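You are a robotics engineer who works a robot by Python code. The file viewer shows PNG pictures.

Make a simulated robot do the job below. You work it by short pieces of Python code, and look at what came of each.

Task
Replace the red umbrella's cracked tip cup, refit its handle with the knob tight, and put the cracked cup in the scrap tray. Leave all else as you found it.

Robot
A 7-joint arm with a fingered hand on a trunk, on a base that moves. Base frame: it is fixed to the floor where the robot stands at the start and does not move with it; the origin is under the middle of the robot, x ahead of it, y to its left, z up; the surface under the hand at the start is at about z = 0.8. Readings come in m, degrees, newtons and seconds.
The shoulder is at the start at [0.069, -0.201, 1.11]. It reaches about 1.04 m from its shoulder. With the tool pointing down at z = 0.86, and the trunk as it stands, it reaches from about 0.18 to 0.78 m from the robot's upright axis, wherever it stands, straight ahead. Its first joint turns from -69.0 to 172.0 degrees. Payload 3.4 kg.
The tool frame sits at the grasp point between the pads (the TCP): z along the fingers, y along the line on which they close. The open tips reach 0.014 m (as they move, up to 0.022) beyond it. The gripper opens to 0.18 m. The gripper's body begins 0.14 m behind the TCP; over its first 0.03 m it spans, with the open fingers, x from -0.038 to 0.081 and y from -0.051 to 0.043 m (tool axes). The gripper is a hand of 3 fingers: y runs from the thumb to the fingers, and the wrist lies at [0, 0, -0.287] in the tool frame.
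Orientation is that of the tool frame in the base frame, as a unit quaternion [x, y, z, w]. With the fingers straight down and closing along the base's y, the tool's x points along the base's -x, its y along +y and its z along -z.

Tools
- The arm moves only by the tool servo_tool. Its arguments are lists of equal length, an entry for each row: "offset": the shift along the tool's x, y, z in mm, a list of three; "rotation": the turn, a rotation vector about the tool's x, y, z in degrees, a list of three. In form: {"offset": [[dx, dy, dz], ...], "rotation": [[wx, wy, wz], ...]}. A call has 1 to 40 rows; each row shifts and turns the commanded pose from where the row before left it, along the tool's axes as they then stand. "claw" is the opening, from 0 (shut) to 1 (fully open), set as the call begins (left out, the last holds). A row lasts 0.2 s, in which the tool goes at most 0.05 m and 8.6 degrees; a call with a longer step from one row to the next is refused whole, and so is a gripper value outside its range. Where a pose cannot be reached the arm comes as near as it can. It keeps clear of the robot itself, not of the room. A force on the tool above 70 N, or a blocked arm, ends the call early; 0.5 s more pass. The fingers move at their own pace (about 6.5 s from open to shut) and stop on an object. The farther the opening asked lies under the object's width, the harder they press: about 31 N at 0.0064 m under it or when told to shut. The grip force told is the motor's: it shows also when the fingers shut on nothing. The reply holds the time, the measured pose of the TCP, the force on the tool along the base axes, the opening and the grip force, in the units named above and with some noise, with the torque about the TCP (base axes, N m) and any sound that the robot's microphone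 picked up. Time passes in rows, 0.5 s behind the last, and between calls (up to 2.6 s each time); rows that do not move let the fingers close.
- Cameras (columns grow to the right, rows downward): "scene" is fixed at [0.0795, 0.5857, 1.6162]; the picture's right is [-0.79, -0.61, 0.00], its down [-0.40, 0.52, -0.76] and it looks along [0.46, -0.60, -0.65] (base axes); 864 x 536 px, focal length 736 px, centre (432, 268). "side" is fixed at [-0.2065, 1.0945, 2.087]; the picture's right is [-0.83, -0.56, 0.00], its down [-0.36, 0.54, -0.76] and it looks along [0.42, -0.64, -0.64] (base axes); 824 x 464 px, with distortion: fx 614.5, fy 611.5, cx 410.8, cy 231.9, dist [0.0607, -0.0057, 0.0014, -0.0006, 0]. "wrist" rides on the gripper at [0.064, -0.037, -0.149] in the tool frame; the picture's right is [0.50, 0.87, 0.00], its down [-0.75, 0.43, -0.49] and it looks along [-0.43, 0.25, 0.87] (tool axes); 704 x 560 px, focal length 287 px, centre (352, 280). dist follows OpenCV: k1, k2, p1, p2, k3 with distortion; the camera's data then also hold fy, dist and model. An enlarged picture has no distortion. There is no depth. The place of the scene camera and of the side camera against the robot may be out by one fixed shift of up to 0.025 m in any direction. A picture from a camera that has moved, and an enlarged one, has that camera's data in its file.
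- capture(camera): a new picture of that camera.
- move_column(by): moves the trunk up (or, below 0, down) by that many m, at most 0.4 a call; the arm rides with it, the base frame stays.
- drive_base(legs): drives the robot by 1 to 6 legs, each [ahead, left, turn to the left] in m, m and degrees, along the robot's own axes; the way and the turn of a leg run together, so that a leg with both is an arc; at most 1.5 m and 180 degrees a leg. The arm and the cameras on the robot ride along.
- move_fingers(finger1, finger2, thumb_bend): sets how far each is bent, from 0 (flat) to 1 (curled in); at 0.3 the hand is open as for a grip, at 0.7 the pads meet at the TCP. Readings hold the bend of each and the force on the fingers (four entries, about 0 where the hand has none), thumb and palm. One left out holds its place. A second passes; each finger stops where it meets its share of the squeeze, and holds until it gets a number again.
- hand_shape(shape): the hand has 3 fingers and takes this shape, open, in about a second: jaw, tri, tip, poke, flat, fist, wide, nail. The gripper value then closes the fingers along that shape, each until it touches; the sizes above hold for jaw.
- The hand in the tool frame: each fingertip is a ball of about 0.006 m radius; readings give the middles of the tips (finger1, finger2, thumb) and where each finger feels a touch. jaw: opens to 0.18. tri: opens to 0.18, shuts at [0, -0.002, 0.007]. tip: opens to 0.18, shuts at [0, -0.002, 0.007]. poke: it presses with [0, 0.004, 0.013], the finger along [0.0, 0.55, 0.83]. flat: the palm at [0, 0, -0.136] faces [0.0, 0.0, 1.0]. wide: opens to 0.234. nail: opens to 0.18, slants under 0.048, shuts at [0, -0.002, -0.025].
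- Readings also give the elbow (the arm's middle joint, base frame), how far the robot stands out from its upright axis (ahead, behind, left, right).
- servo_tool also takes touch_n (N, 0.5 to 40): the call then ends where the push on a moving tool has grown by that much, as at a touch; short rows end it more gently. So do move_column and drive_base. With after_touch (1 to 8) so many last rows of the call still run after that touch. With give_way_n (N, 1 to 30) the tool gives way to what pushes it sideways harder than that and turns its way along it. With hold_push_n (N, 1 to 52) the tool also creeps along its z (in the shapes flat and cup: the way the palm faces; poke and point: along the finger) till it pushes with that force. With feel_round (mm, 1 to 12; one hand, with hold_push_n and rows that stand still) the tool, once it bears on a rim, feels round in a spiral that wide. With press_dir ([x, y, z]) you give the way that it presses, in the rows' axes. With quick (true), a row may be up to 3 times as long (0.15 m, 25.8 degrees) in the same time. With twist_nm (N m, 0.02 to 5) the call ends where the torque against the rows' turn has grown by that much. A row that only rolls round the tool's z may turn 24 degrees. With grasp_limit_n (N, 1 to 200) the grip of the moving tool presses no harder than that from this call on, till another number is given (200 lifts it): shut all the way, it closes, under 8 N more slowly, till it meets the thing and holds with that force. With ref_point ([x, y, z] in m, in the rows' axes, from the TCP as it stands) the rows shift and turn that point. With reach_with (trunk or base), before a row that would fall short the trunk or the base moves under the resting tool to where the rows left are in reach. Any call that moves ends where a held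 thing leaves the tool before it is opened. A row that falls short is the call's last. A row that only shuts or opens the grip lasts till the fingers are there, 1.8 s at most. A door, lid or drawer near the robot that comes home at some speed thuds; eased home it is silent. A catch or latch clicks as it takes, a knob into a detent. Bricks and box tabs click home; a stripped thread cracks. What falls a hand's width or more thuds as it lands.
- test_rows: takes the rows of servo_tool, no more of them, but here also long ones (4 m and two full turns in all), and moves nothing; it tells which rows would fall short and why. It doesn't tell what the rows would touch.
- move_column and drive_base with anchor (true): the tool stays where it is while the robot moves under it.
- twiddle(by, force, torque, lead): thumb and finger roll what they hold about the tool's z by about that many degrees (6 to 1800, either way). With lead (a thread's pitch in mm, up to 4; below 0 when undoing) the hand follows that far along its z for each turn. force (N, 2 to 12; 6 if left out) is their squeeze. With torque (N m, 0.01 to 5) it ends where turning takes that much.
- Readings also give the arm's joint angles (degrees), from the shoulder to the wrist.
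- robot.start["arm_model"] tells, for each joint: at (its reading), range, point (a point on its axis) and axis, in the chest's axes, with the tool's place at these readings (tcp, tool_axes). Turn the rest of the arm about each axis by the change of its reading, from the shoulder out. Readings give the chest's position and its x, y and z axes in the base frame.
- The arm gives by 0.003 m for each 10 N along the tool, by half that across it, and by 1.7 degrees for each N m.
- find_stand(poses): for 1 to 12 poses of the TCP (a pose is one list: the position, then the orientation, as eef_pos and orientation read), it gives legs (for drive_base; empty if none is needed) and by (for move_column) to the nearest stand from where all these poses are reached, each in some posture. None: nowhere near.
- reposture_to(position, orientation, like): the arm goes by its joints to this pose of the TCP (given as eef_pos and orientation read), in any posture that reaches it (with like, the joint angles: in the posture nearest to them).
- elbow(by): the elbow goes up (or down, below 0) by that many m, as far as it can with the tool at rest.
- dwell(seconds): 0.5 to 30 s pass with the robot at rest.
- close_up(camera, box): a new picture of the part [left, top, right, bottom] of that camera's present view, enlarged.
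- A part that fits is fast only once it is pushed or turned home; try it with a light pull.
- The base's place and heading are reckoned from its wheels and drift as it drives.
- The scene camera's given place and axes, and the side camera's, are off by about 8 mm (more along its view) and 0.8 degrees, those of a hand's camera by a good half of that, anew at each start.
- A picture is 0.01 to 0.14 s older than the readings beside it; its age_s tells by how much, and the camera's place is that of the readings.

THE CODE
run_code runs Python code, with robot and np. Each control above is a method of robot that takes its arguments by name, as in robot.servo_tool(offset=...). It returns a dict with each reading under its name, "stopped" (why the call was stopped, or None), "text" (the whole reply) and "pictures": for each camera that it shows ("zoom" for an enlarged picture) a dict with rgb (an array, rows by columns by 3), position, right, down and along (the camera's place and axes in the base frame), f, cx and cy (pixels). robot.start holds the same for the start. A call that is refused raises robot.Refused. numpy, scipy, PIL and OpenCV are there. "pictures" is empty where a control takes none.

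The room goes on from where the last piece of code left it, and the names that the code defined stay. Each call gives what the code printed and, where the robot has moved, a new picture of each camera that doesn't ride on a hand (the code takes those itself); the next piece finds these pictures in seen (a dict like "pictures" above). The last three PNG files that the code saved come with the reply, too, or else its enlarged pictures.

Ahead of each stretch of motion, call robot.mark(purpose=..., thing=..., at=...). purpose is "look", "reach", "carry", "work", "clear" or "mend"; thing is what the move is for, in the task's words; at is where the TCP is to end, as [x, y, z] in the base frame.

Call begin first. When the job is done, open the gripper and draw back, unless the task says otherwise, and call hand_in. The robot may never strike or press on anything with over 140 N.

Request:
begin()

```text
The code runs in /workdir/runs/start0.
time: 0.0
eef_pos: [0.3929, -0.2069, 1.1273]
orientation: [0.0, 1.0, 0.0, -0.001]
force: [0.5, 0.1, 0.2]
ft_torque: [0.0, 0.02, 0.02]
grip_width: 0.1799
grasp_force: 0.0
shape: jaw
bend: [0.3, 0.3, 0.3]
finger forces: [0.0, 0.1, 0.0, 0.0, 0.0, 0.0]
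fingertips: [[0.0827, 0.0474, 0.0066], [-0.0826, 0.0479, 0.0075], [0.0002, -0.0959, 0.0073]]
joint angles: [10.3, 146.4, 18.2, 111.6, -31.9, 82.5, 116.8]
elbow: [0.0922, -0.4069, 1.4355]
trunk travel left (down, up): [-0.219, 0.323]
robot x, y, heading: [0.0016, 0.0008, 0.2]
stands out: [0.485, 0.256, 0.239, 0.494]
chest position: [0.0517, -0.0053, 1.1131]
chest axes: [[0.9862, 0.0007, -0.1656], [0.0, 1.0, 0.0042], [0.1656, -0.0041, 0.9862]]
at 0 s; pictures: scene, side
```

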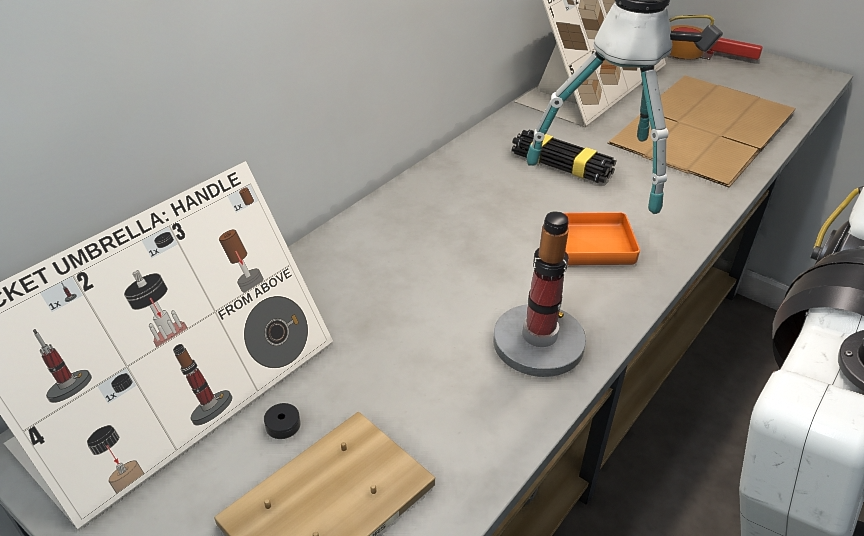

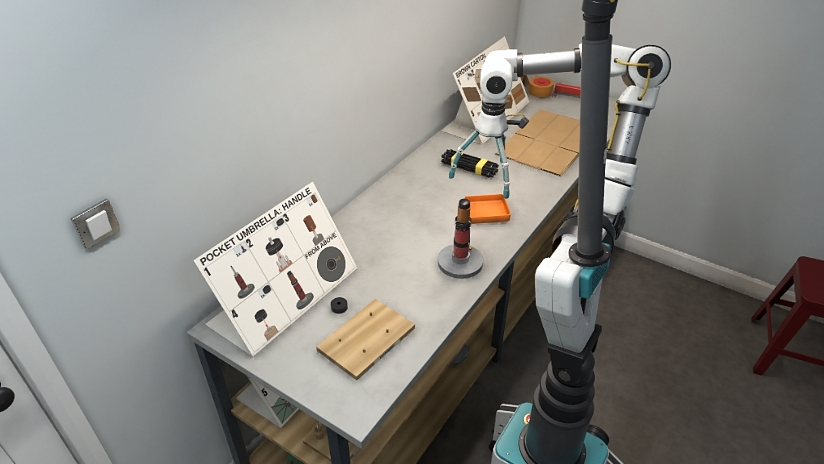

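```python
from PIL import Image
import json
def save(p,name):
    Image.fromarray(np.asarray(p['rgb']).astype(np.uint8)).save(name)
def cu(cam,box,name):
    r=robot.close_up(camera=cam,box=box)
    p=r['pictures']['zoom']; save(p,name); return p
p1=cu('scene',[0,150,340,536],'a1.png')
p2=cu('scene',[470,190,620,390],'a2.png')
p3=cu('scene',[200,380,450,536],'a3.png')
print({k:v for k,v in p2.items() if k!='rgb'}, p2['rgb'].shape)
print(robot.start.keys())
print(robot.start['arm_model'])
```

```text
{'position': array([0.0795, 0.5857, 1.6162]), 'right': array([-0.7923, -0.6101,  0.    ]), 'down': array([-0.3968,  0.5154, -0.7595]), 'along': array([ 0.4634, -0.6018, -0.6505]), 'f': 1973.3, 'cx': 129.2, 'cy': 209.0, 'age_s': 0.03} (536, 864, 3)
dict_keys(['stopped', 'text', 'time', 'eef_pos', 'orientation', 'force', 'ft_torque', 'grip_width', 'grasp_force', 'shape', 'bend', 'finger forces', 'fingertips', 'joint angles', 'elbow', 'trunk travel left (down, up)', 'robot x, y, heading', 'stands out', 'chest position', 'chest axes', 'pictures', 'arm_model'])
{'at': [10.26, 146.36, 18.25, 111.55, -31.88, 82.46, 116.76], 'range': [[-66.0, 170.0], [-23.0, 147.0], [-147.0, 147.0], [2.0, 144.0], [-164.0, 164.0], [-115.0, 115.0], [-172.0, 172.0]], 'point': [[0.0171, -0.1214, 0.0008], [0.017, -0.1963, 0.0011], [-0.0004, -0.2599, 0.0958], [-0.012, -0.3998, 0.328], [0.0959, -0.3625, 0.3583], [0.2828, -0.1957, 0.3567], [0.2919, -0.196, 0.3025]], 'axis': [[-0.0007, -1.0, 0.0041], [-0.9836, -0.0001, -0.1805], [-0.1507, -0.5506, 0.8211], [-0.4024, 0.7928, 0.4578], [0.8952, 0.4454, 0.0156], [-0.4429, 0.8929, -0.0808], [0.167, -0.0064, -0.9859]], 'slides': [False, False, False, False, False, False, False], 'tcp': [0.3307, -0.1975, 0.0735], 'tool_axes': [[-0.986, 0.0001, -0.167], [0.0012, 1.0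, -0.0062], [0.167, -0.0064, -0.9859]]}
at 0 s; pictures: a1.png, a2.png, a3.png
```

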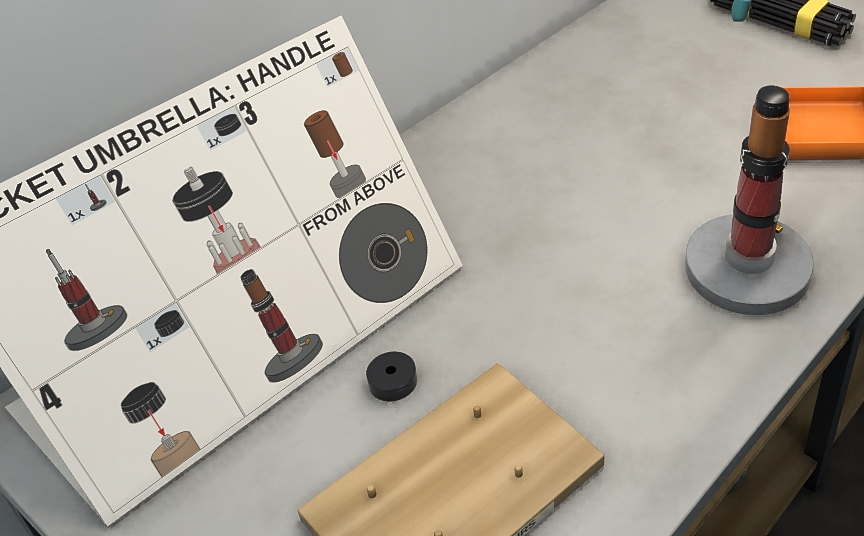

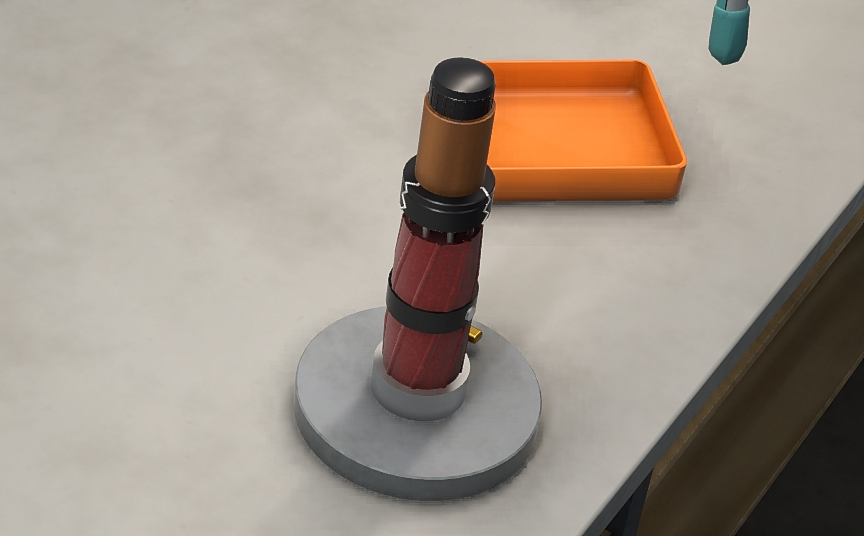

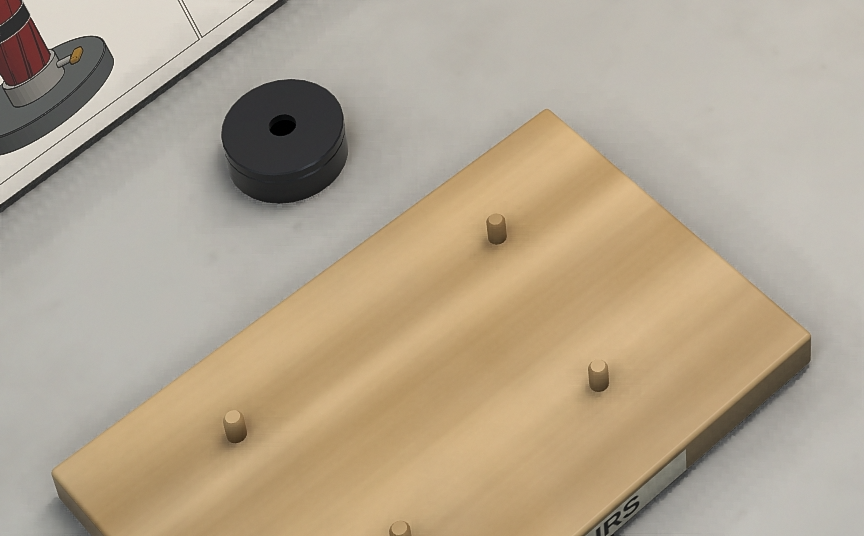

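```python
p1=cu('scene',[90,225,230,355],'a1.png')
p2=cu('scene',[170,180,310,300],'a2.png')
p3=cu('scene',[30,370,190,500],'a3.png')
```

```text
at 0 s; pictures: a1.png, a2.png, a3.png
```

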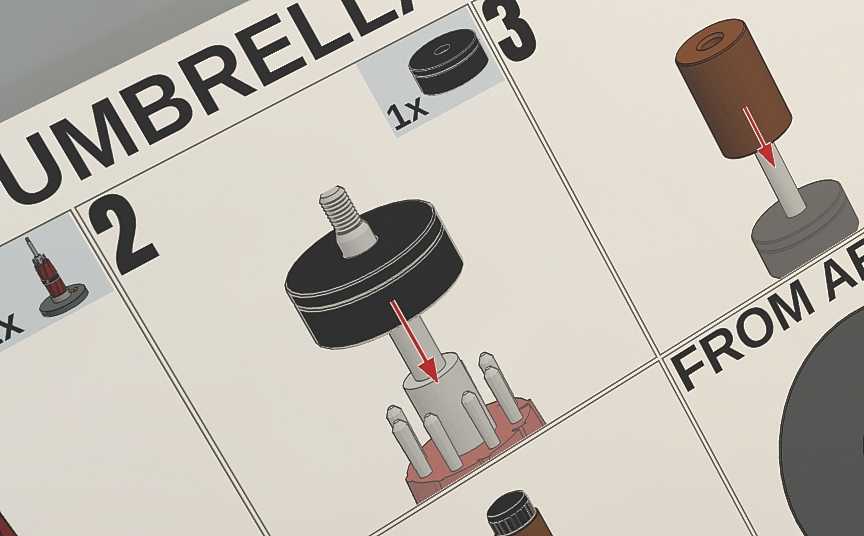

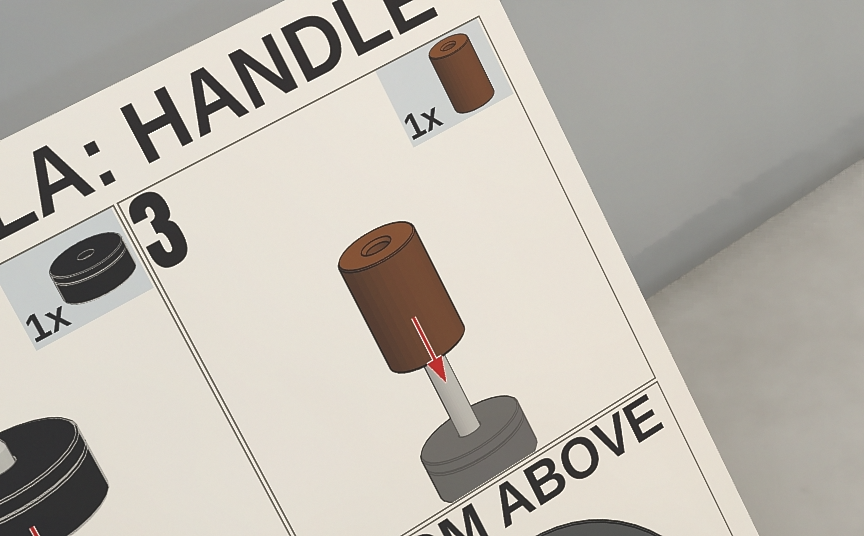

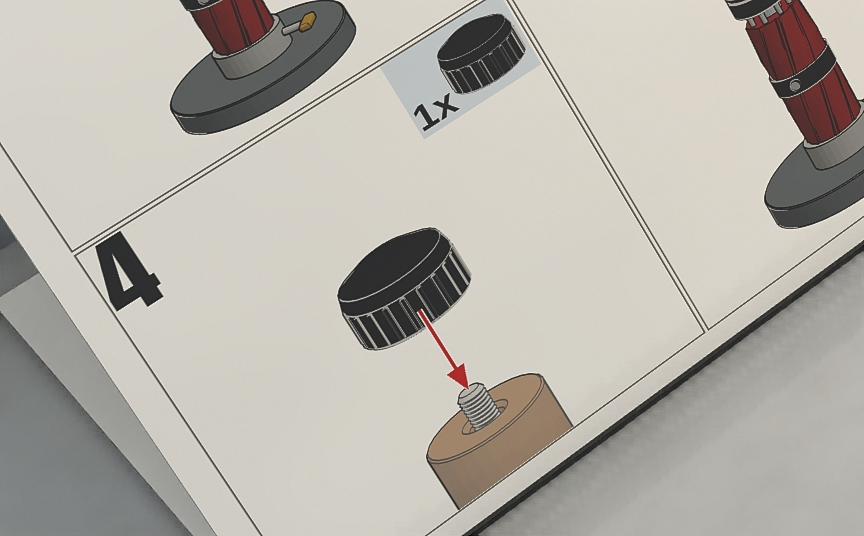

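```python
pS=cu('scene',[490,200,620,290],'a1.png')
pD=cu('side',[400,190,537,267],'a2.png')
p3=cu('side',[300,280,440,385],'a3.png')
```

```text
at 0 s; pictures: a1.png, a2.png, a3.png
```

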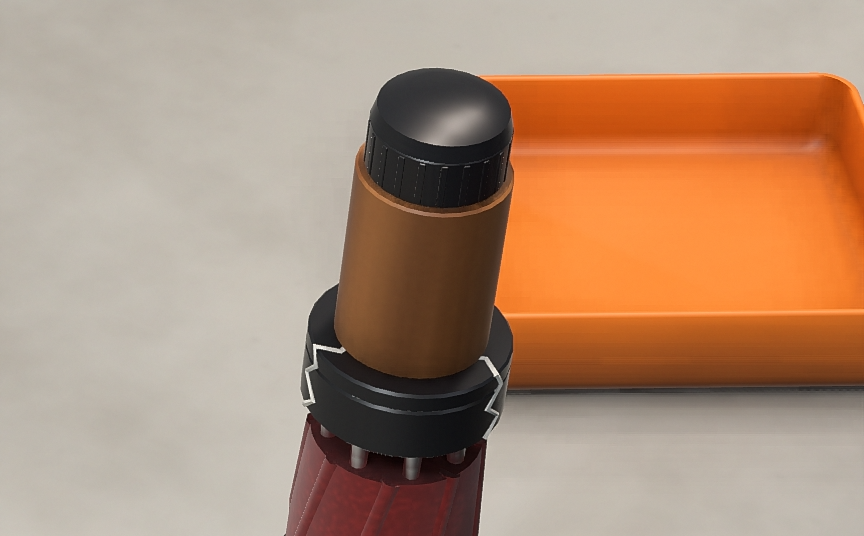

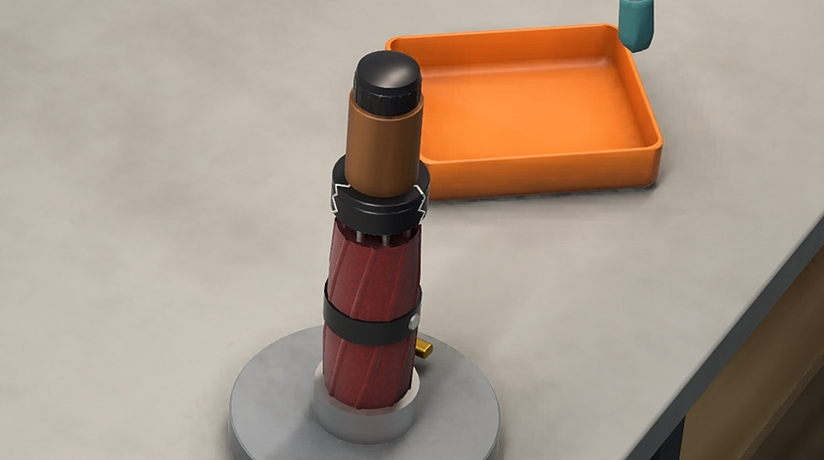

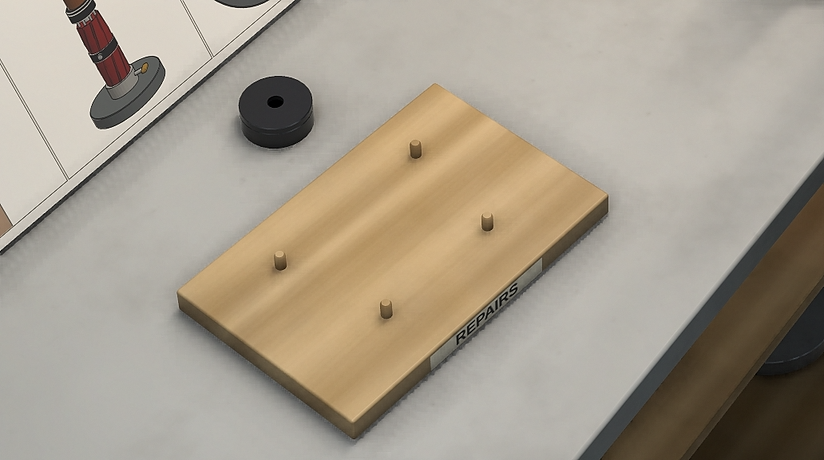

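```python
p1=cu('scene',[0,310,140,410],'a1.png')
p2=cu('scene',[150,290,330,430],'a2.png')
r=robot.capture(camera='wrist'); pW0=r['pictures']['wrist']; save(pW0,'a3.png')
print({k:v for k,v in pW0.items() if k!='rgb'})
```

```text
{'position': array([ 0.3299, -0.2451,  1.2765]), 'right': array([-0.4999,  0.8661,  0.0037]), 'down': array([0.7553, 0.4339, 0.4911]), 'along': array([ 0.4238,  0.2483, -0.8711]), 'f': 287.2, 'cx': 352.0, 'cy': 280.0, 'age_s': 0.051}
at 0 s; pictures: a1.png, a2.png, a3.png
```

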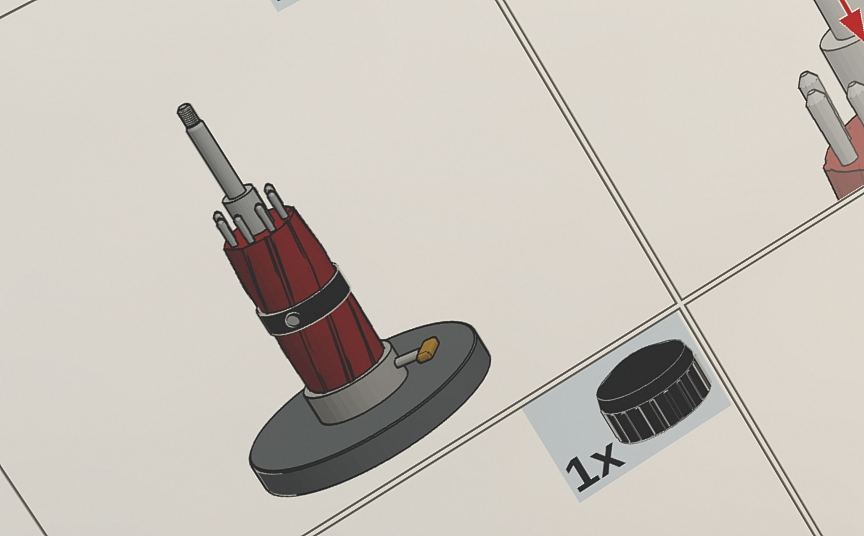

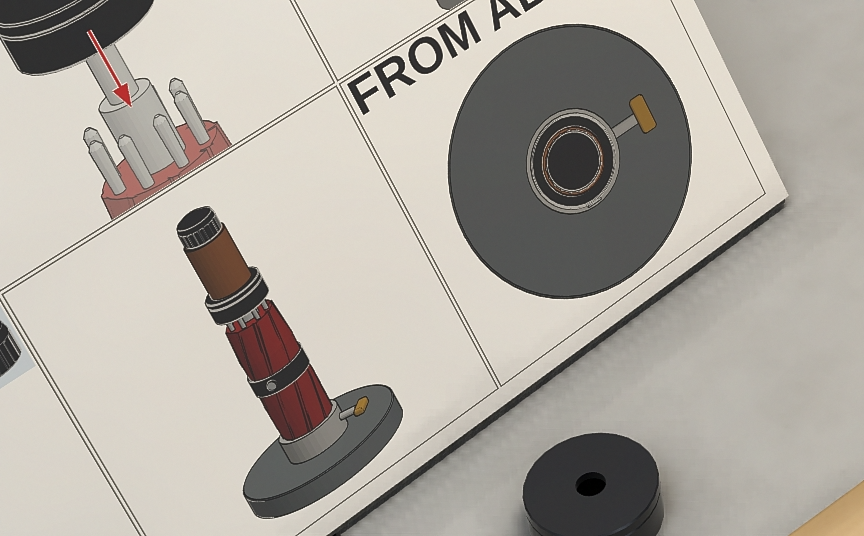

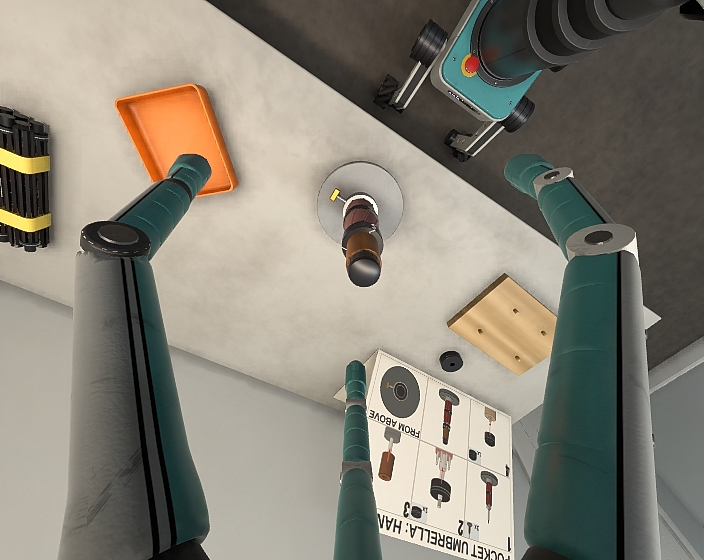

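```python
pW1=cu('wrist',[290,150,430,300],'a1.png')
pW2=cu('wrist',[420,260,570,390],'a2.png')
pW3=cu('wrist',[100,70,260,210],'a3.png')
for p in (pW1,pW2,pW3,pS,pD): print({k:v for k,v in p.items() if k!='rgb'},p['rgb'].shape)
```

```text
{'position': array([ 0.3299, -0.2451,  1.2765]), 'right': array([-0.4999,  0.8661,  0.0037]), 'down': array([0.7553, 0.4339, 0.4911]), 'along': array([ 0.4238,  0.2483, -0.8711]), 'f': 1072.1, 'cx': 322.1, 'cy': 485.3, 'age_s': 0.051} (560, 704, 3)
{'position': array([ 0.3299, -0.2451,  1.2765]), 'right': array([-0.4999,  0.8661,  0.0037]), 'down': array([0.7553, 0.4339, 0.4911]), 'along': array([ 0.4238,  0.2483, -0.8711]), 'f': 1237.0, 'cx': -264.0, 'cy': 86.2, 'age_s': 0.051} (560, 704, 3)
{'position': array([ 0.3299, -0.2451,  1.2765]), 'right': array([-0.4999,  0.8661,  0.0037]), 'down': array([0.7553, 0.4339, 0.4911]), 'along': array([ 0.4238,  0.2483, -0.8711]), 'f': 1148.6, 'cx': 1040.0, 'cy': 840.0, 'age_s': 0.051} (560, 704, 3)
{'position': array([0.0795, 0.5857, 1.6162]), 'right': array([-0.7923, -0.6101,  0.    ]), 'down': array([-0.3968,  0.5154, -0.7595]), 'along': array([ 0.4634, -0.6018, -0.6505]), 'f': 4385.2, 'cx': -300.5, 'cy': 405.0, 'age_s': 0.03} (536, 864, 3)
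{'position': array([-0.2065,  1.0945,  2.087 ]), 'right': array([-0.8318, -0.5551,  0.    ]), 'down': array([-0.3578,  0.5361, -0.7646]), 'along': array([ 0.4244, -0.636 , -0.6445]), 'f': 3656.3, 'cx': 69.5, 'cy': 250.3, 'age_s': 0.03} (460, 824, 3)
at 0 s; pictures: a1.png, a2.png, a3.png
```

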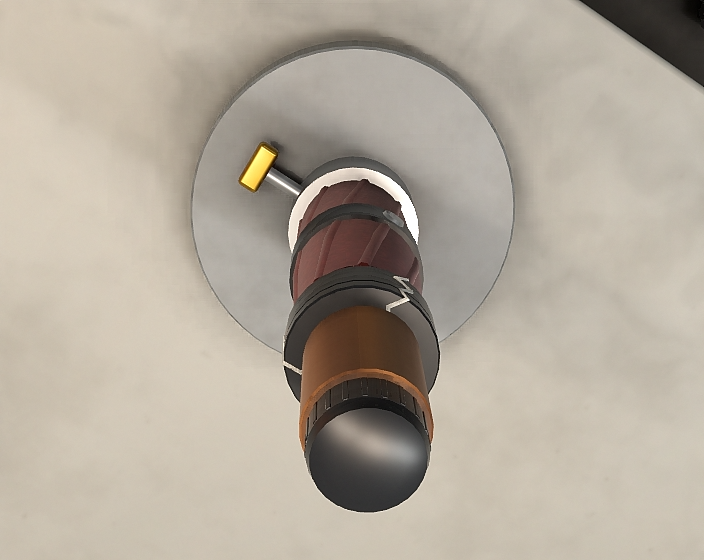

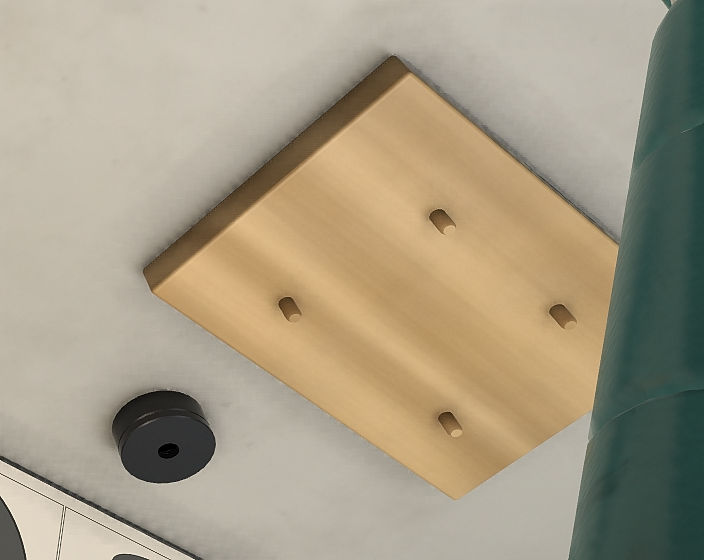

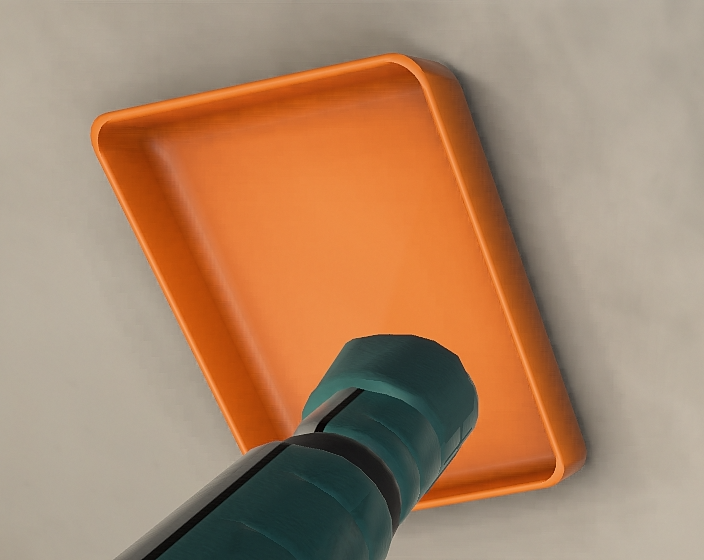

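```python
def ray(p,u,v):
    d=np.array(p['along'])+np.array(p['right'])*(u-p['cx'])/p['f']+np.array(p['down'])*(v-p['cy'])/p.get('fy',p['f'])
    return np.array(p['position']),d/np.linalg.norm(d)
def proj(p,X):
    X=np.atleast_2d(X)-np.array(p['position'])
    z=X@np.array(p['along'])
    return np.stack([p['cx']+p['f']*(X@np.array(p['right']))/z,p['cy']+p.get('fy',p['f'])*(X@np.array(p['down']))/z],-1)
def tri(obs):
    A=np.zeros((3,3));b=np.zeros(3);R=[]
    for p,u,v in obs:
        o,d=ray(p,u,v);M=np.eye(3)-np.outer(d,d);A+=M;b+=M@o;R.append((o,M))
    X=np.linalg.solve(A,b)
    return X.round(4),[round(float(np.linalg.norm(M@(X-o))),4) for o,M in R]
def onz(p,u,v,z):
    o,d=ray(p,u,v);return (o+d*(z-o[2])/d[2])
pU=cu('scene',[470,190,620,390],'u.png')
pB=cu('scene',[200,380,450,536],'b.png')
pB2=cu('side',[300,280,440,385],'b2.png')
print('knob top',tri([(pS,443,107),(pW1,368,459)]),tri([(pD,388,69),(pW1,368,459)]))
print('cup hole',tri([(pB,282.5,125),(pW2,168.5,451)]),tri([(pB2,275.5,102),(pW2,168.5,451)]))
for a,b,c in [((496,219),(294,316),(415,144)),((598,366),(450,229),(487,217)),((233,416),(456,432),(279,255)),((400,527),(571,324),(386,304))]:
    print('peg',tri([(pB,*a),(pW2,*b)]),tri([(pB2,*c),(pW2,*b)]))
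print('board corner',tri([(pB,547,110),(pW2,152,291)]),tri([(pB,811,336),(pW2,410,72)]))
print('stand top',tri([(pU,418,392),(pW1,353,207)]))
```

```text
knob top (array([ 0.4423, -0.1632,  1.0113]), [0.0027, 0.0027]) (array([ 0.4459, -0.1629,  1.0136]), [0.0016, 0.0016])
cup hole (array([0.6397, 0.2039, 0.7956]), [0.0027, 0.0027]) (array([0.6381, 0.2007, 0.7996]), [0.0018, 0.0018])
peg (array([0.5334, 0.19  , 0.8052]), [0.0015, 0.0015]) (array([0.5332, 0.1871, 0.809 ]), [0.0001, 0.0001])
peg (array([0.4578, 0.216 , 0.8071]), [0.0006, 0.0006]) (array([0.458 , 0.2126, 0.8111]), [0.0006, 0.0006])
peg (array([0.5479, 0.312 , 0.8092]), [0.0015, 0.0015]) (array([0.5469, 0.3084, 0.8125]), [0.001, 0.001])
peg (array([0.4688, 0.3068, 0.8099]), [0.0006, 0.0006]) (array([0.4684, 0.3031, 0.8133]), [0.0, 0.0])
board corner (array([0.5622, 0.1307, 0.7907]), [0.0021, 0.0021]) (array([0.409 , 0.1507, 0.7924]), [0.0001, 0.0001])
stand top (array([ 0.4391, -0.164 ,  0.7759]), [0.0023, 0.0023])
at 0 s; pictures: u.png, b.png, b2.png
```

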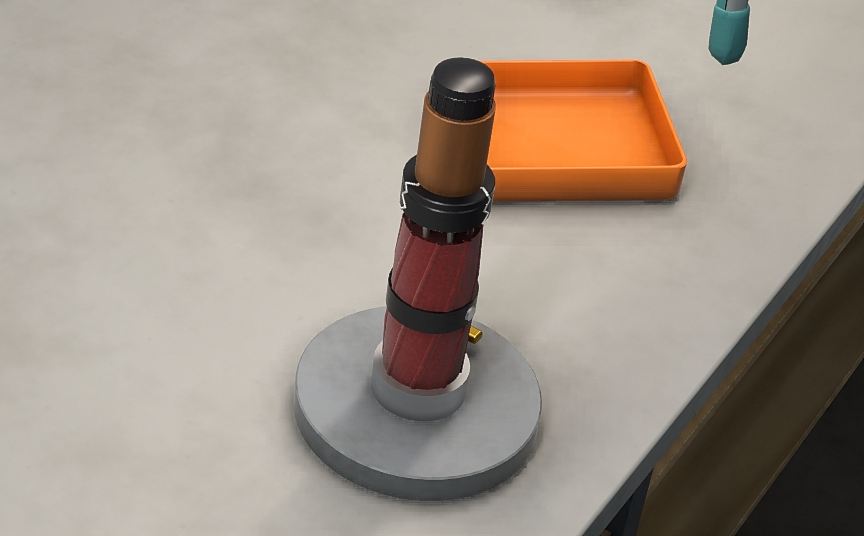

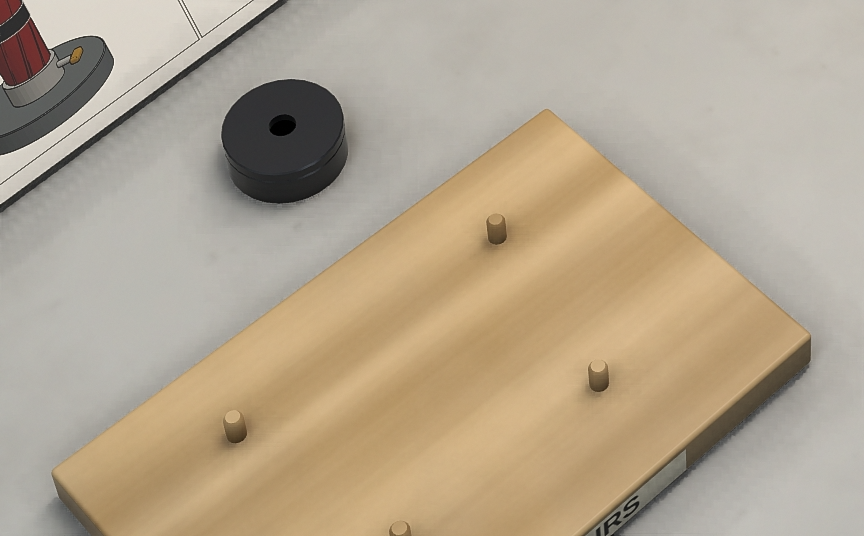

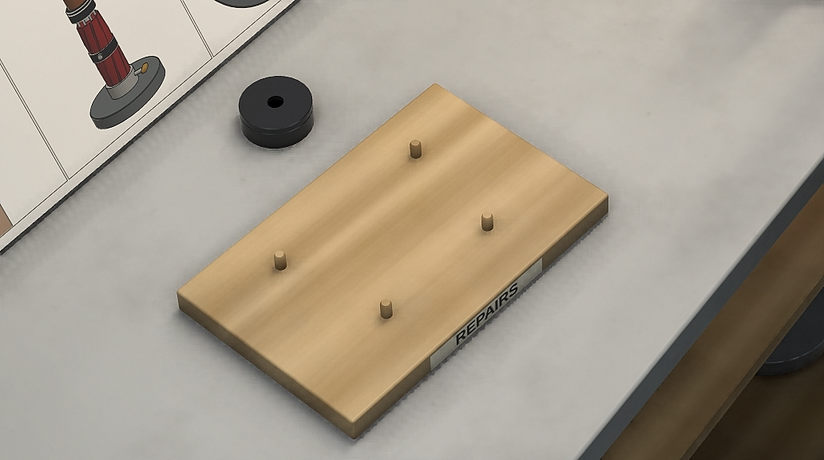

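```python
from scipy.spatial.transform import Rotation as Rot
import cv2
st=robot.start
def tips(r):
    return np.array(r['eef_pos'])+Rot.from_quat(r['orientation']).apply(np.array(r['fingertips']))
def overlay(p,X,name,rad=None,col=(0,255,0)):
    im=np.ascontiguousarray(np.asarray(p['rgb']).astype(np.uint8)).copy()
    X=np.atleast_2d(X)
    for x,uv in zip(X,proj(p,X)):
        c=(int(round(uv[0])),int(round(uv[1])))
        cv2.circle(im,c,1,col,-1)
        if rad:
            z=(x-p['position'])@p['along']; cv2.circle(im,c,int(round(p['f']*rad/z)),(255,0,0),1)
    Image.fromarray(im).save(name)
T0=tips(st);print(T0)
pF=cu('scene',[510,90,700,225],'a1.png');overlay(pF,T0,'a1.png',0.006)
pF2=cu('side',[420,125,555,205],'a2.png');overlay(pF2,T0,'a2.png',0.006)
overlay(pW0,T0,'a3.png',0.006)
```

```text
[[ 0.31018697 -0.1595      1.12086541]
 [ 0.47548483 -0.159       1.11963482]
 [ 0.3926854  -0.3028      1.12000041]]
at 0 s; pictures: a1.png, a2.png, a3.png
```

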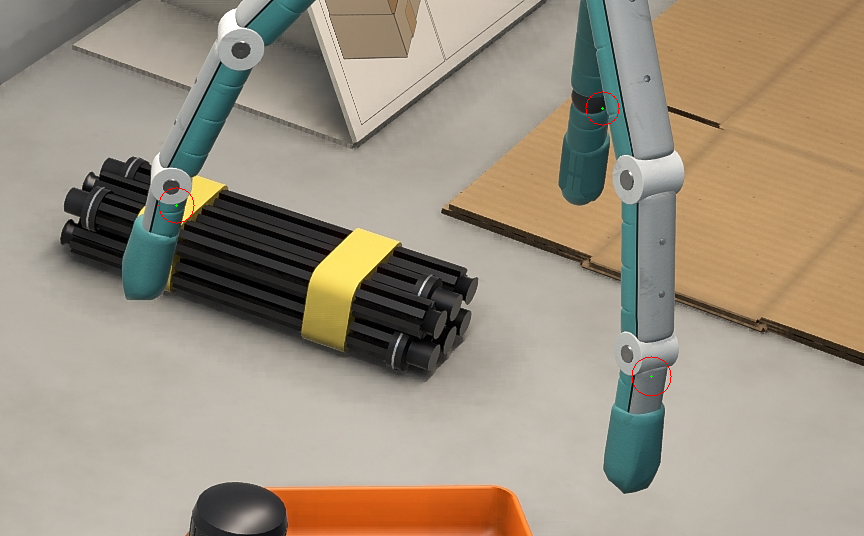

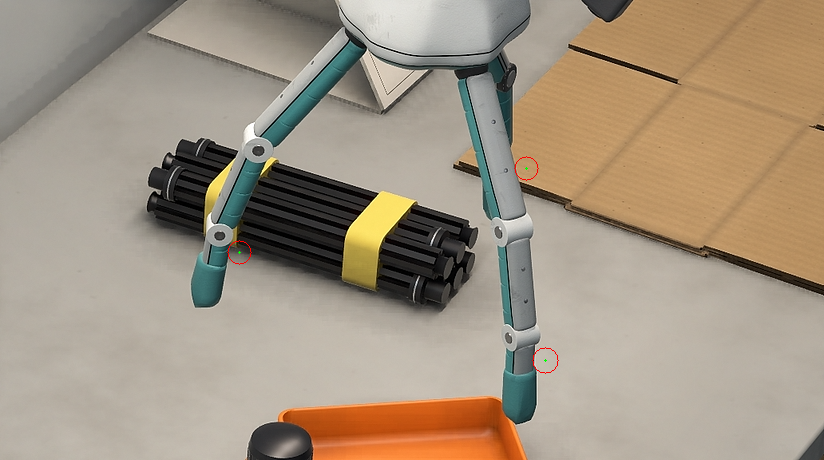

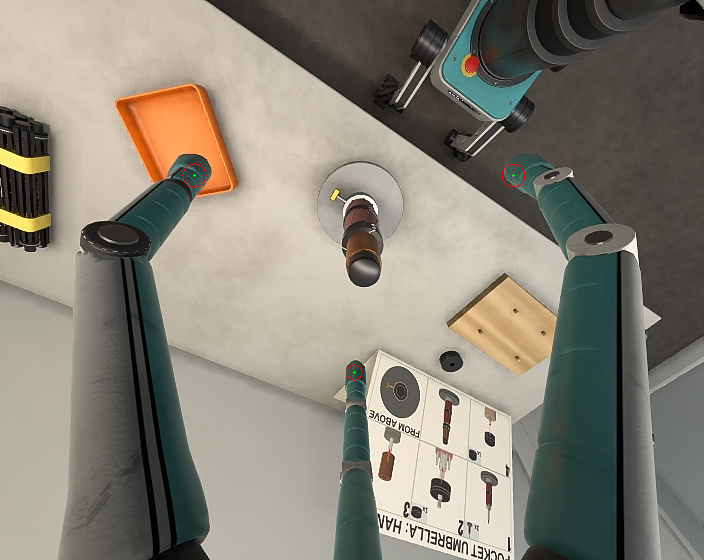

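```python
pT=cu('scene',[530,190,674,280],'a1.png')
pWf1=cu('wrist',[480,130,600,225],'a2.png');overlay(pWf1,T0,'a2.png',0.006)
pWc=cu('wrist',[320,330,540,505],'a3.png');overlay(pWc,T0,'a3.png',0.006)
```

```text
at 0 s; pictures: a1.png, a2.png, a3.png
```

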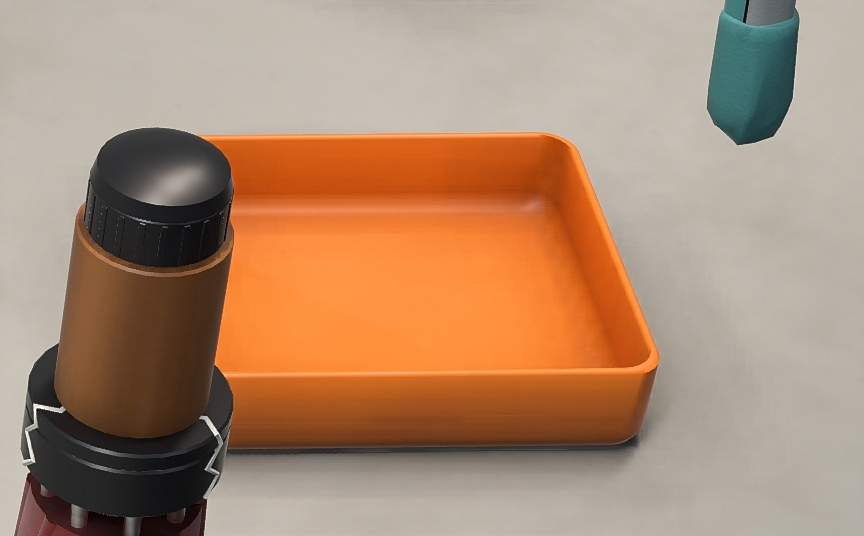

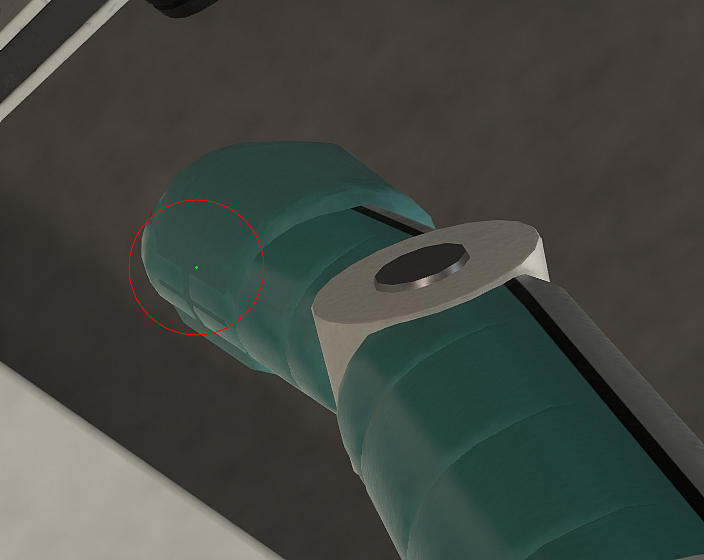

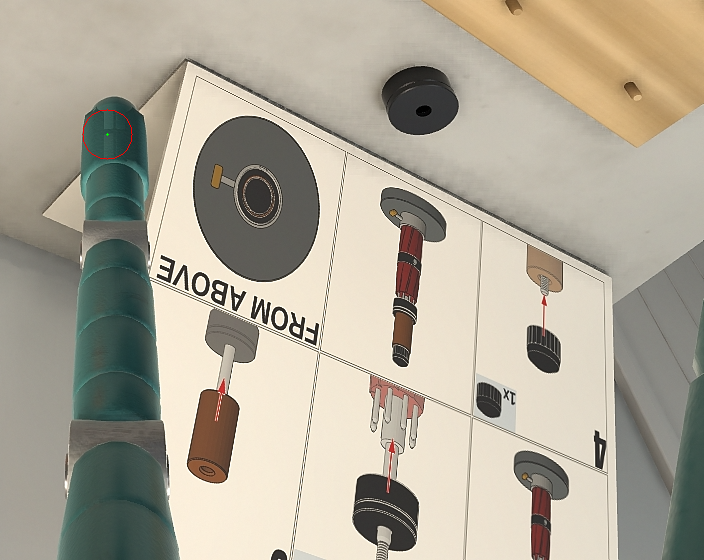

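```python
_=cu('side',[200,330,480,464],'a1.png')
_=cu('scene',[500,0,864,225],'a2.png')
pC=cu('scene',[200,250,380,390],'a3.png')
```

```text
at 0 s; pictures: a1.png, a2.png, a3.png
```

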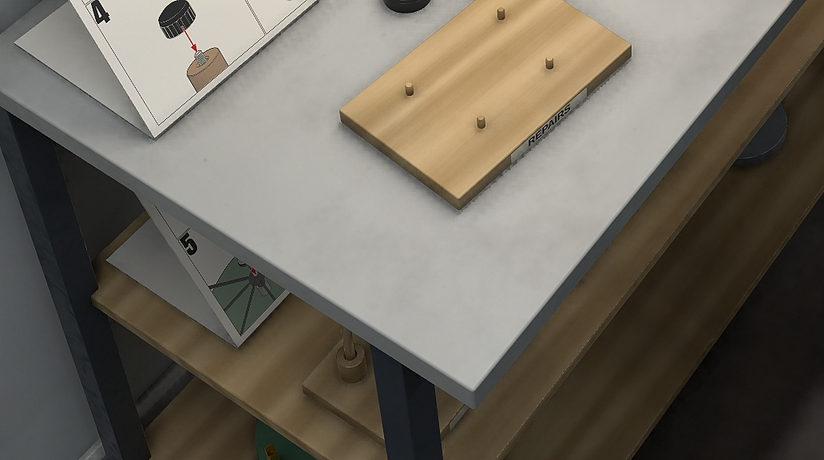

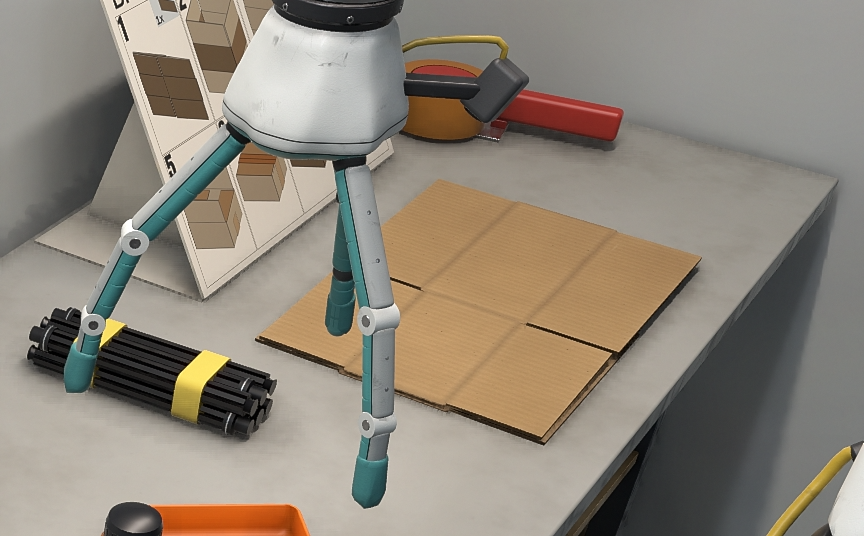

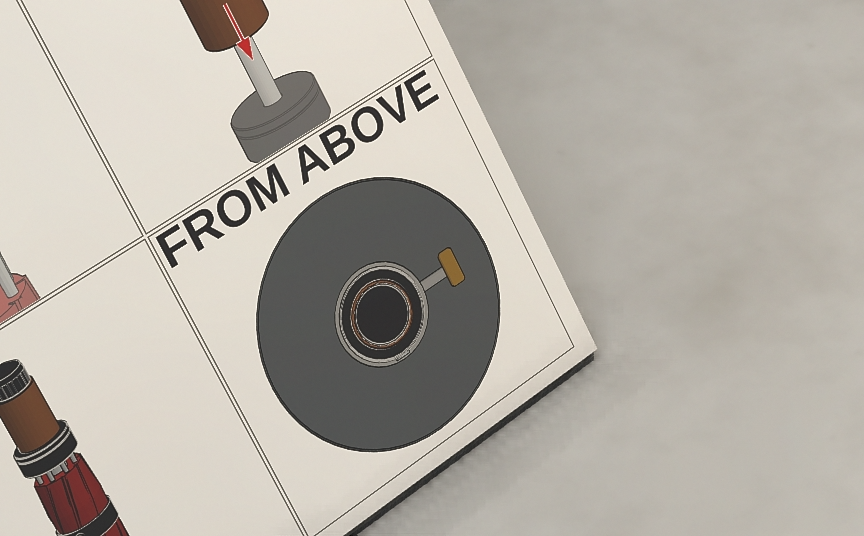

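```python
from scipy.optimize import least_squares
from scipy.ndimage import map_coordinates, gaussian_filter
def camname(p):
    return {864:'scene',824:'side',704:'wrist'}[p['rgb'].shape[1]]
class BA:
    def __init__(s):
        s.v={};s.prior={};s.res=[]
    def add(s,k,val,sig=None):
        s.v[k]=np.atleast_1d(np.array(val,float))
        if sig is not None: s.prior[k]=(s.v[k].copy(),np.array(sig,float))
    def cam(s,p,v=None):
        v=v or s.v; n=camname(p); e=v[n]
        Rc=np.stack([p['right'],p['down'],p['along']],1); U,_,Vt=np.linalg.svd(Rc); Rc=U@Vt
        pos=np.array(p['position'])+Rc@e[:3]+(0 if n=='wrist' else v['shift'])
        R2=Rc@Rot.from_rotvec(e[3:]).as_matrix()
        k=p.get('pose_id')
        if k and k in v:
            pos=pos+v[k][:3];R2=Rot.from_rotvec(v[k][3:]).as_matrix()@R2
        q=dict(p);q.update(position=pos,right=R2[:,0],down=R2[:,1],along=R2[:,2]);return q
    def solve(s,verbose=True):
        ks=list(s.v);idx=np.cumsum([0]+[len(s.v[k]) for k in ks])
        un=lambda x:{k:x[idx[i]:idx[i+1]] for i,k in enumerate(ks)}
        def F(x):
            v=un(x);cache={}
            def C(p):
                if id(p) not in cache: cache[id(p)]=s.cam(p,v)
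                return cache[id(p)]
            out=[(v[k]-m)/sg for k,(m,sg) in s.prior.items()]
            out+=[np.ravel(f(v,C)) for n,f in s.res]
            return np.concatenate(out)
        r=least_squares(F,np.concatenate([s.v[k] for k in ks]),loss='soft_l1',f_scale=2,x_scale=0.005)
        s.v=un(r.x); s.sd=un(np.sqrt(np.diag(np.linalg.pinv(r.jac.T@r.jac))))
        if verbose:
            for k in ks: print(k,s.v[k].round(4),'+-',s.sd[k].round(4))
            print([(n,round(float(np.sqrt(np.sum(np.square(f(s.v,s.cam))))),1)) for n,f in s.res])
    def pt(s,k,obs,sig=1.5):
        if k not in s.v: s.add(k,tri([(s.cam(p),u,w) for p,u,w in obs])[0])
        for p,u,w in obs:
            s.res.append((k+':'+camname(p)[:2],lambda v,C,p=p,u=u,w=w:(proj(C(p),v[k])[0]-[u,w])/sig))
    def known(s,X,p,u,w,sig):
        s.res.append(('known',lambda v,C:(proj(C(p),X)[0]-[u,w])/sig))
ba=BA()
d=np.radians
ba.add('shift',[0,0,0],[.014]*3)
ba.add('scene',[0]*6,[.005,.005,.008,d(.5),d(.5),d(.5)])
ba.add('side',[0]*6,[.005,.005,.008,d(.5),d(.5),d(.5)])
ba.add('wrist',[0]*6,[.0025,.0025,.004,d(.3),d(.3),d(.3)])
ba.known(T0[0],pF,628,467,7);ba.known(T0[1],pF,148,281,7);ba.known(T0[2],pF,578,187,7)
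ba.known(T0[0],pF2,515,406,5);ba.known(T0[1],pF2,209,293,5)
ba.pt('ktop',[(pS,443,107),(pW1,368,459),(pD,388,69)],2.5)
ba.pt('cuphole',[(pB,282.5,125),(pW2,168.5,451),(pB2,275.5,102)],1)
for i,(a,b,c) in enumerate([((496,219),(294,316),(415,144)),((598,366),(450,229),(487,217)),((233,416),(456,432),(279,255)),((400,527),(571,324),(386,304))]):
    ba.pt(f'peg{i}',[(pB,*a),(pW2,*b),(pB2,*c)],1)
ba.pt('bc0',[(pB,547,110),(pW2,152,291),(pB2,436,83)],2)
ba.pt('bc1',[(pB,811,336),(pW2,410,72),(pB2,608,195)],2)
ba.pt('bc2',[(pB,52,471),(pW2,456,499),(pB2,177,293)],2)
ba.pt('card0',[(pC,574,347),(pWc,196,76)],1.5)
ba.pt('card1',[(pC,145,236),(pWc,320,352)],1.5)
ba.res.append(('flat',lambda v,C:np.array([v[f'peg{i}'][2]-v['peg0'][2] for i in (1,2,3)]+[v['bc1'][2]-v['bc0'][2],v['bc2'][2]-v['bc0'][2]])/0.0003))
ba.add('U',[0.44,-0.163]);ba.add('stand',[0.815,0.072])
ba.res.append(('axis',lambda v,C:(v['ktop'][:2]-v['U'])/0.0003))
def rays(p,uv):
    uv=np.array(uv,float);D=p['along'][None]+np.outer((uv[:,0]-p['cx'])/p['f'],p['right'])+np.outer((uv[:,1]-p['cy'])/p['f'],p['down'])
    return np.array(p['position']),D
def circ_res(q,uv,c,z,r):
    o,D=rays(q,uv);P=o+D*((z-o[2])/D[:,2])[:,None]
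    a=np.arctan2(P[:,1]-c[1],P[:,0]-c[0])
    f=lambda a:proj(q,np.stack([c[0]+r*np.cos(a),c[1]+r*np.sin(a),z+0*a],1))
    p0=f(a);t=f(a+1e-3)-p0;t/=np.linalg.norm(t,axis=1)[:,None]
    e=np.array(uv)-p0;return e[:,0]*t[:,1]-e[:,1]*t[:,0]
def cyl_res(q,uv,c,r):
    o,D=rays(q,uv);n=np.linalg.norm(D[:,:2],axis=1);h=D[:,:2]/n[:,None];w=np.array(c)-o[:2]
    dist=np.abs(h[:,0]*w[1]-h[:,1]*w[0]);t=(h@w)/n
    return (dist-r)*q['f']/t
def addcirc(ba,cen,k,p,uv,sig=1.5):
    ba.res.append((k+':'+camname(p)[:2],lambda v,C:circ_res(C(p),uv,v[cen],v[k][0],v[k][1])/sig))
addcirc(ba,'U','stand',pU,[(296,382),(310,340),(360,310),(510,346),(541,400),(515,453),(420,479),(340,455)])
addcirc(ba,'U','stand',pW1,[(193,215),(513,205),(355,48),(240,322),(470,320),(240,96),(470,96)])
ba.solve()
```

```text
shift [ 0.0041 -0.0177  0.0069] +- [0.0064 0.009  0.0077]
scene [-0.0004 -0.      0.0041  0.0097  0.0054 -0.0097] +- [0.0043 0.0044 0.0059 0.0048 0.0041 0.0034]
side [ 0.0011 -0.0019 -0.0016  0.0022  0.0041  0.0036] +- [0.0045 0.0047 0.0069 0.004  0.0039 0.0038]
wrist [-0.0009  0.0026 -0.0007  0.0009 -0.0096 -0.0047] +- [0.0024 0.0017 0.0021 0.0023 0.0034 0.004 ]
ktop [ 0.4375 -0.1724  1.0387] +- [0.0016 0.0024 0.0022]
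cuphole [0.6328 0.1802 0.8167] +- [0.0034 0.0035 0.0037]
peg0 [0.5298 0.1661 0.8265] +- [0.0028 0.0033 0.0036]
peg1 [0.4569 0.1908 0.8266] +- [0.0025 0.0034 0.0036]
peg2 [0.545  0.2854 0.8265] +- [0.0032 0.004  0.0036]
peg3 [0.4682 0.2798 0.8266] +- [0.0029 0.0039 0.0036]
bc0 [0.5568 0.1082 0.8146] +- [0.0028 0.0031 0.0037]
bc1 [0.4093 0.1267 0.8147] +- [0.0023 0.0031 0.0037]
bc2 [0.5854 0.3353 0.8146] +- [0.0036 0.0044 0.0037]
card0 [0.6907 0.0323 0.8084] +- [0.0035 0.0031 0.0039]
card1 [0.7636 0.1628 0.9233] +- [0.0042 0.0036 0.0031]
U [ 0.4375 -0.1723] +- [0.0016 0.0024]
stand [0.817  0.0696] +- [0.0036 0.0006]
[('known', 0.9), ('known', 0.2), ('known', 0.2), ('known', 0.4), ('known', 0.3), ('ktop:sc', 0.4), ('ktop:wr', 0.7), ('ktop:si', 0.3), ('cuphole:sc', 0.4), ('cuphole:wr', 0.3), ('cuphole:si', 0.6), ('peg0:sc', 0.2), ('peg0:wr', 0.8), ('peg0:si', 0.6), ('peg1:sc', 0.5), ('peg1:wr', 0.5), ('peg1:si', 0.4), ('peg2:sc', 0.1), ('peg2:wr', 0.3), ('peg2:si', 0.2), ('peg3:sc', 0.5), ('peg3:wr', 0.5), ('peg3:si', 0.3), ('bc0:sc', 0.6), ('bc0:wr', 0.3), ('bc0:si', 0.7), ('bc1:sc', 0.3), ('bc1:wr', 0.3), ('bc1:si', 0.6), ('bc2:sc', 0.2), ('bc2:wr', 0.3), ('bc2:si', 0.2), ('card0:sc', 0.3), ('card0:wr', 0.5), ('card1:sc', 0.1), ('card1:wr', 0.1), ('flat', 0.5), ('axis', 0.4), ('stand:sc', 2.3), ('stand:wr', 1.7)]
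at 0 s; pictures: none, as the robot has not moved
```

```python
def fitc(p,uv,c,z0,r0):
    q=ba.cam(p);r=least_squares(lambda x:circ_res(q,uv,c,x[0],x[1]),[z0,r0],x_scale=.001);return r.x.round(4),np.round(r.fun,1)
U=ba.v['U']
print('knob top',fitc(pS,[(443,68),(376,100),(511,115),(445,146)],U,1.038,.014))
print('knob knurl top',fitc(pS,[(367,125),(445,165),(400,155),(490,158)],U,1.033,.015))
print('knob bottom',fitc(pS,[(440,208),(400,199),(480,203),(364,160)],U,1.02,.015))
print('handle top',fitc(pS,[(440,218),(356,160),(514,180)],U,1.02,.017))
print('handle bottom',fitc(pS,[(415,378),(370,367),(465,366),(335,325)],U,.97,.017))
print('cup top',fitc(pS,[(308,325),(512,340),(410,395),(325,293)],U,.97,.023))
print('cup bottom',fitc(pS,[(405,458),(350,446),(460,450),(302,390)],U,.95,.023))
c=ba.v['cuphole'][:2]
print('new cup top',fitc(pB,[(222,133),(344,122),(290,79),(280,176)],c,.817,.023))
print('new cup bot',fitc(pB,[(285,203),(245,192),(330,186),(347,152)],c,.80,.023))
print('new cup hole',fitc(pB,[(269,125),(296,125),(283,114),(283,136)],c,.817,.005))
q=ba.cam(pW3)
print('tray',tri([(ba.cam(pT),655,364),(q,412,58)]),tri([(ba.cam(pT),565,135),(q,95,118)]),tri([(ba.cam(pD),660,148),(q,412,58)]))
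for uv in [(412,58),(95,118),(560,482)]: print(onz(q,*uv,0.825))
print(onz(ba.cam(pD),388,39,0.825))
def circ3(c,z,r,n=60):
    a=np.linspace(0,2*np.pi,n,endpoint=False);return np.stack([c[0]+r*np.cos(a),c[1]+r*np.sin(a),z+0*a],1)
```

```text
knob top (array([1.0391, 0.0151]), array([ 0.3,  1.4, -1.7,  0.1]))
knob knurl top (array([1.0351, 0.0168]), array([ 0. ,  0.2, -0.2, -0.1]))
knob bottom (array([1.0222, 0.0157]), array([ 0.3,  1.1, -1.7,  0.3]))
handle top (array([1.0212, 0.0179]), array([-0.1,  2.3, -2.2]))
handle bottom (array([0.9739, 0.0172]), array([-0.2,  0.2,  0. , -0. ]))
cup top (array([0.9737, 0.0236]), array([ 0.3, -2.2,  0.7,  1.8]))
cup bottom (array([0.9542, 0.023 ]), array([ 0.5, -0.5, -0.1,  0. ]))
new cup top (array([0.8154, 0.0241]), array([ 0.4,  0.1, -0.4, -0.3]))
new cup bot (array([0.7967, 0.0232]), array([ 0.4,  0.7, -1. , -0.2]))
new cup hole (array([0.8165, 0.0054]), array([ 0. ,  0.4, -0.2, -0.3]))
tray (array([ 0.4027, -0.4441,  0.8287]), [0.0003, 0.0003]) (array([ 0.4734, -0.5313,  0.8289]), [0.0015, 0.0015]) (array([ 0.4037, -0.4458,  0.8244]), [0.0008, 0.0008])
[ 0.40294702 -0.4457972   0.825     ]
[ 0.47302515 -0.53399816  0.825     ]
[ 0.51032563 -0.35988355  0.825     ]
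[ 0.58162098 -0.44972677  0.825     ]
at 0 s; pictures: none, as the robot has not moved
```

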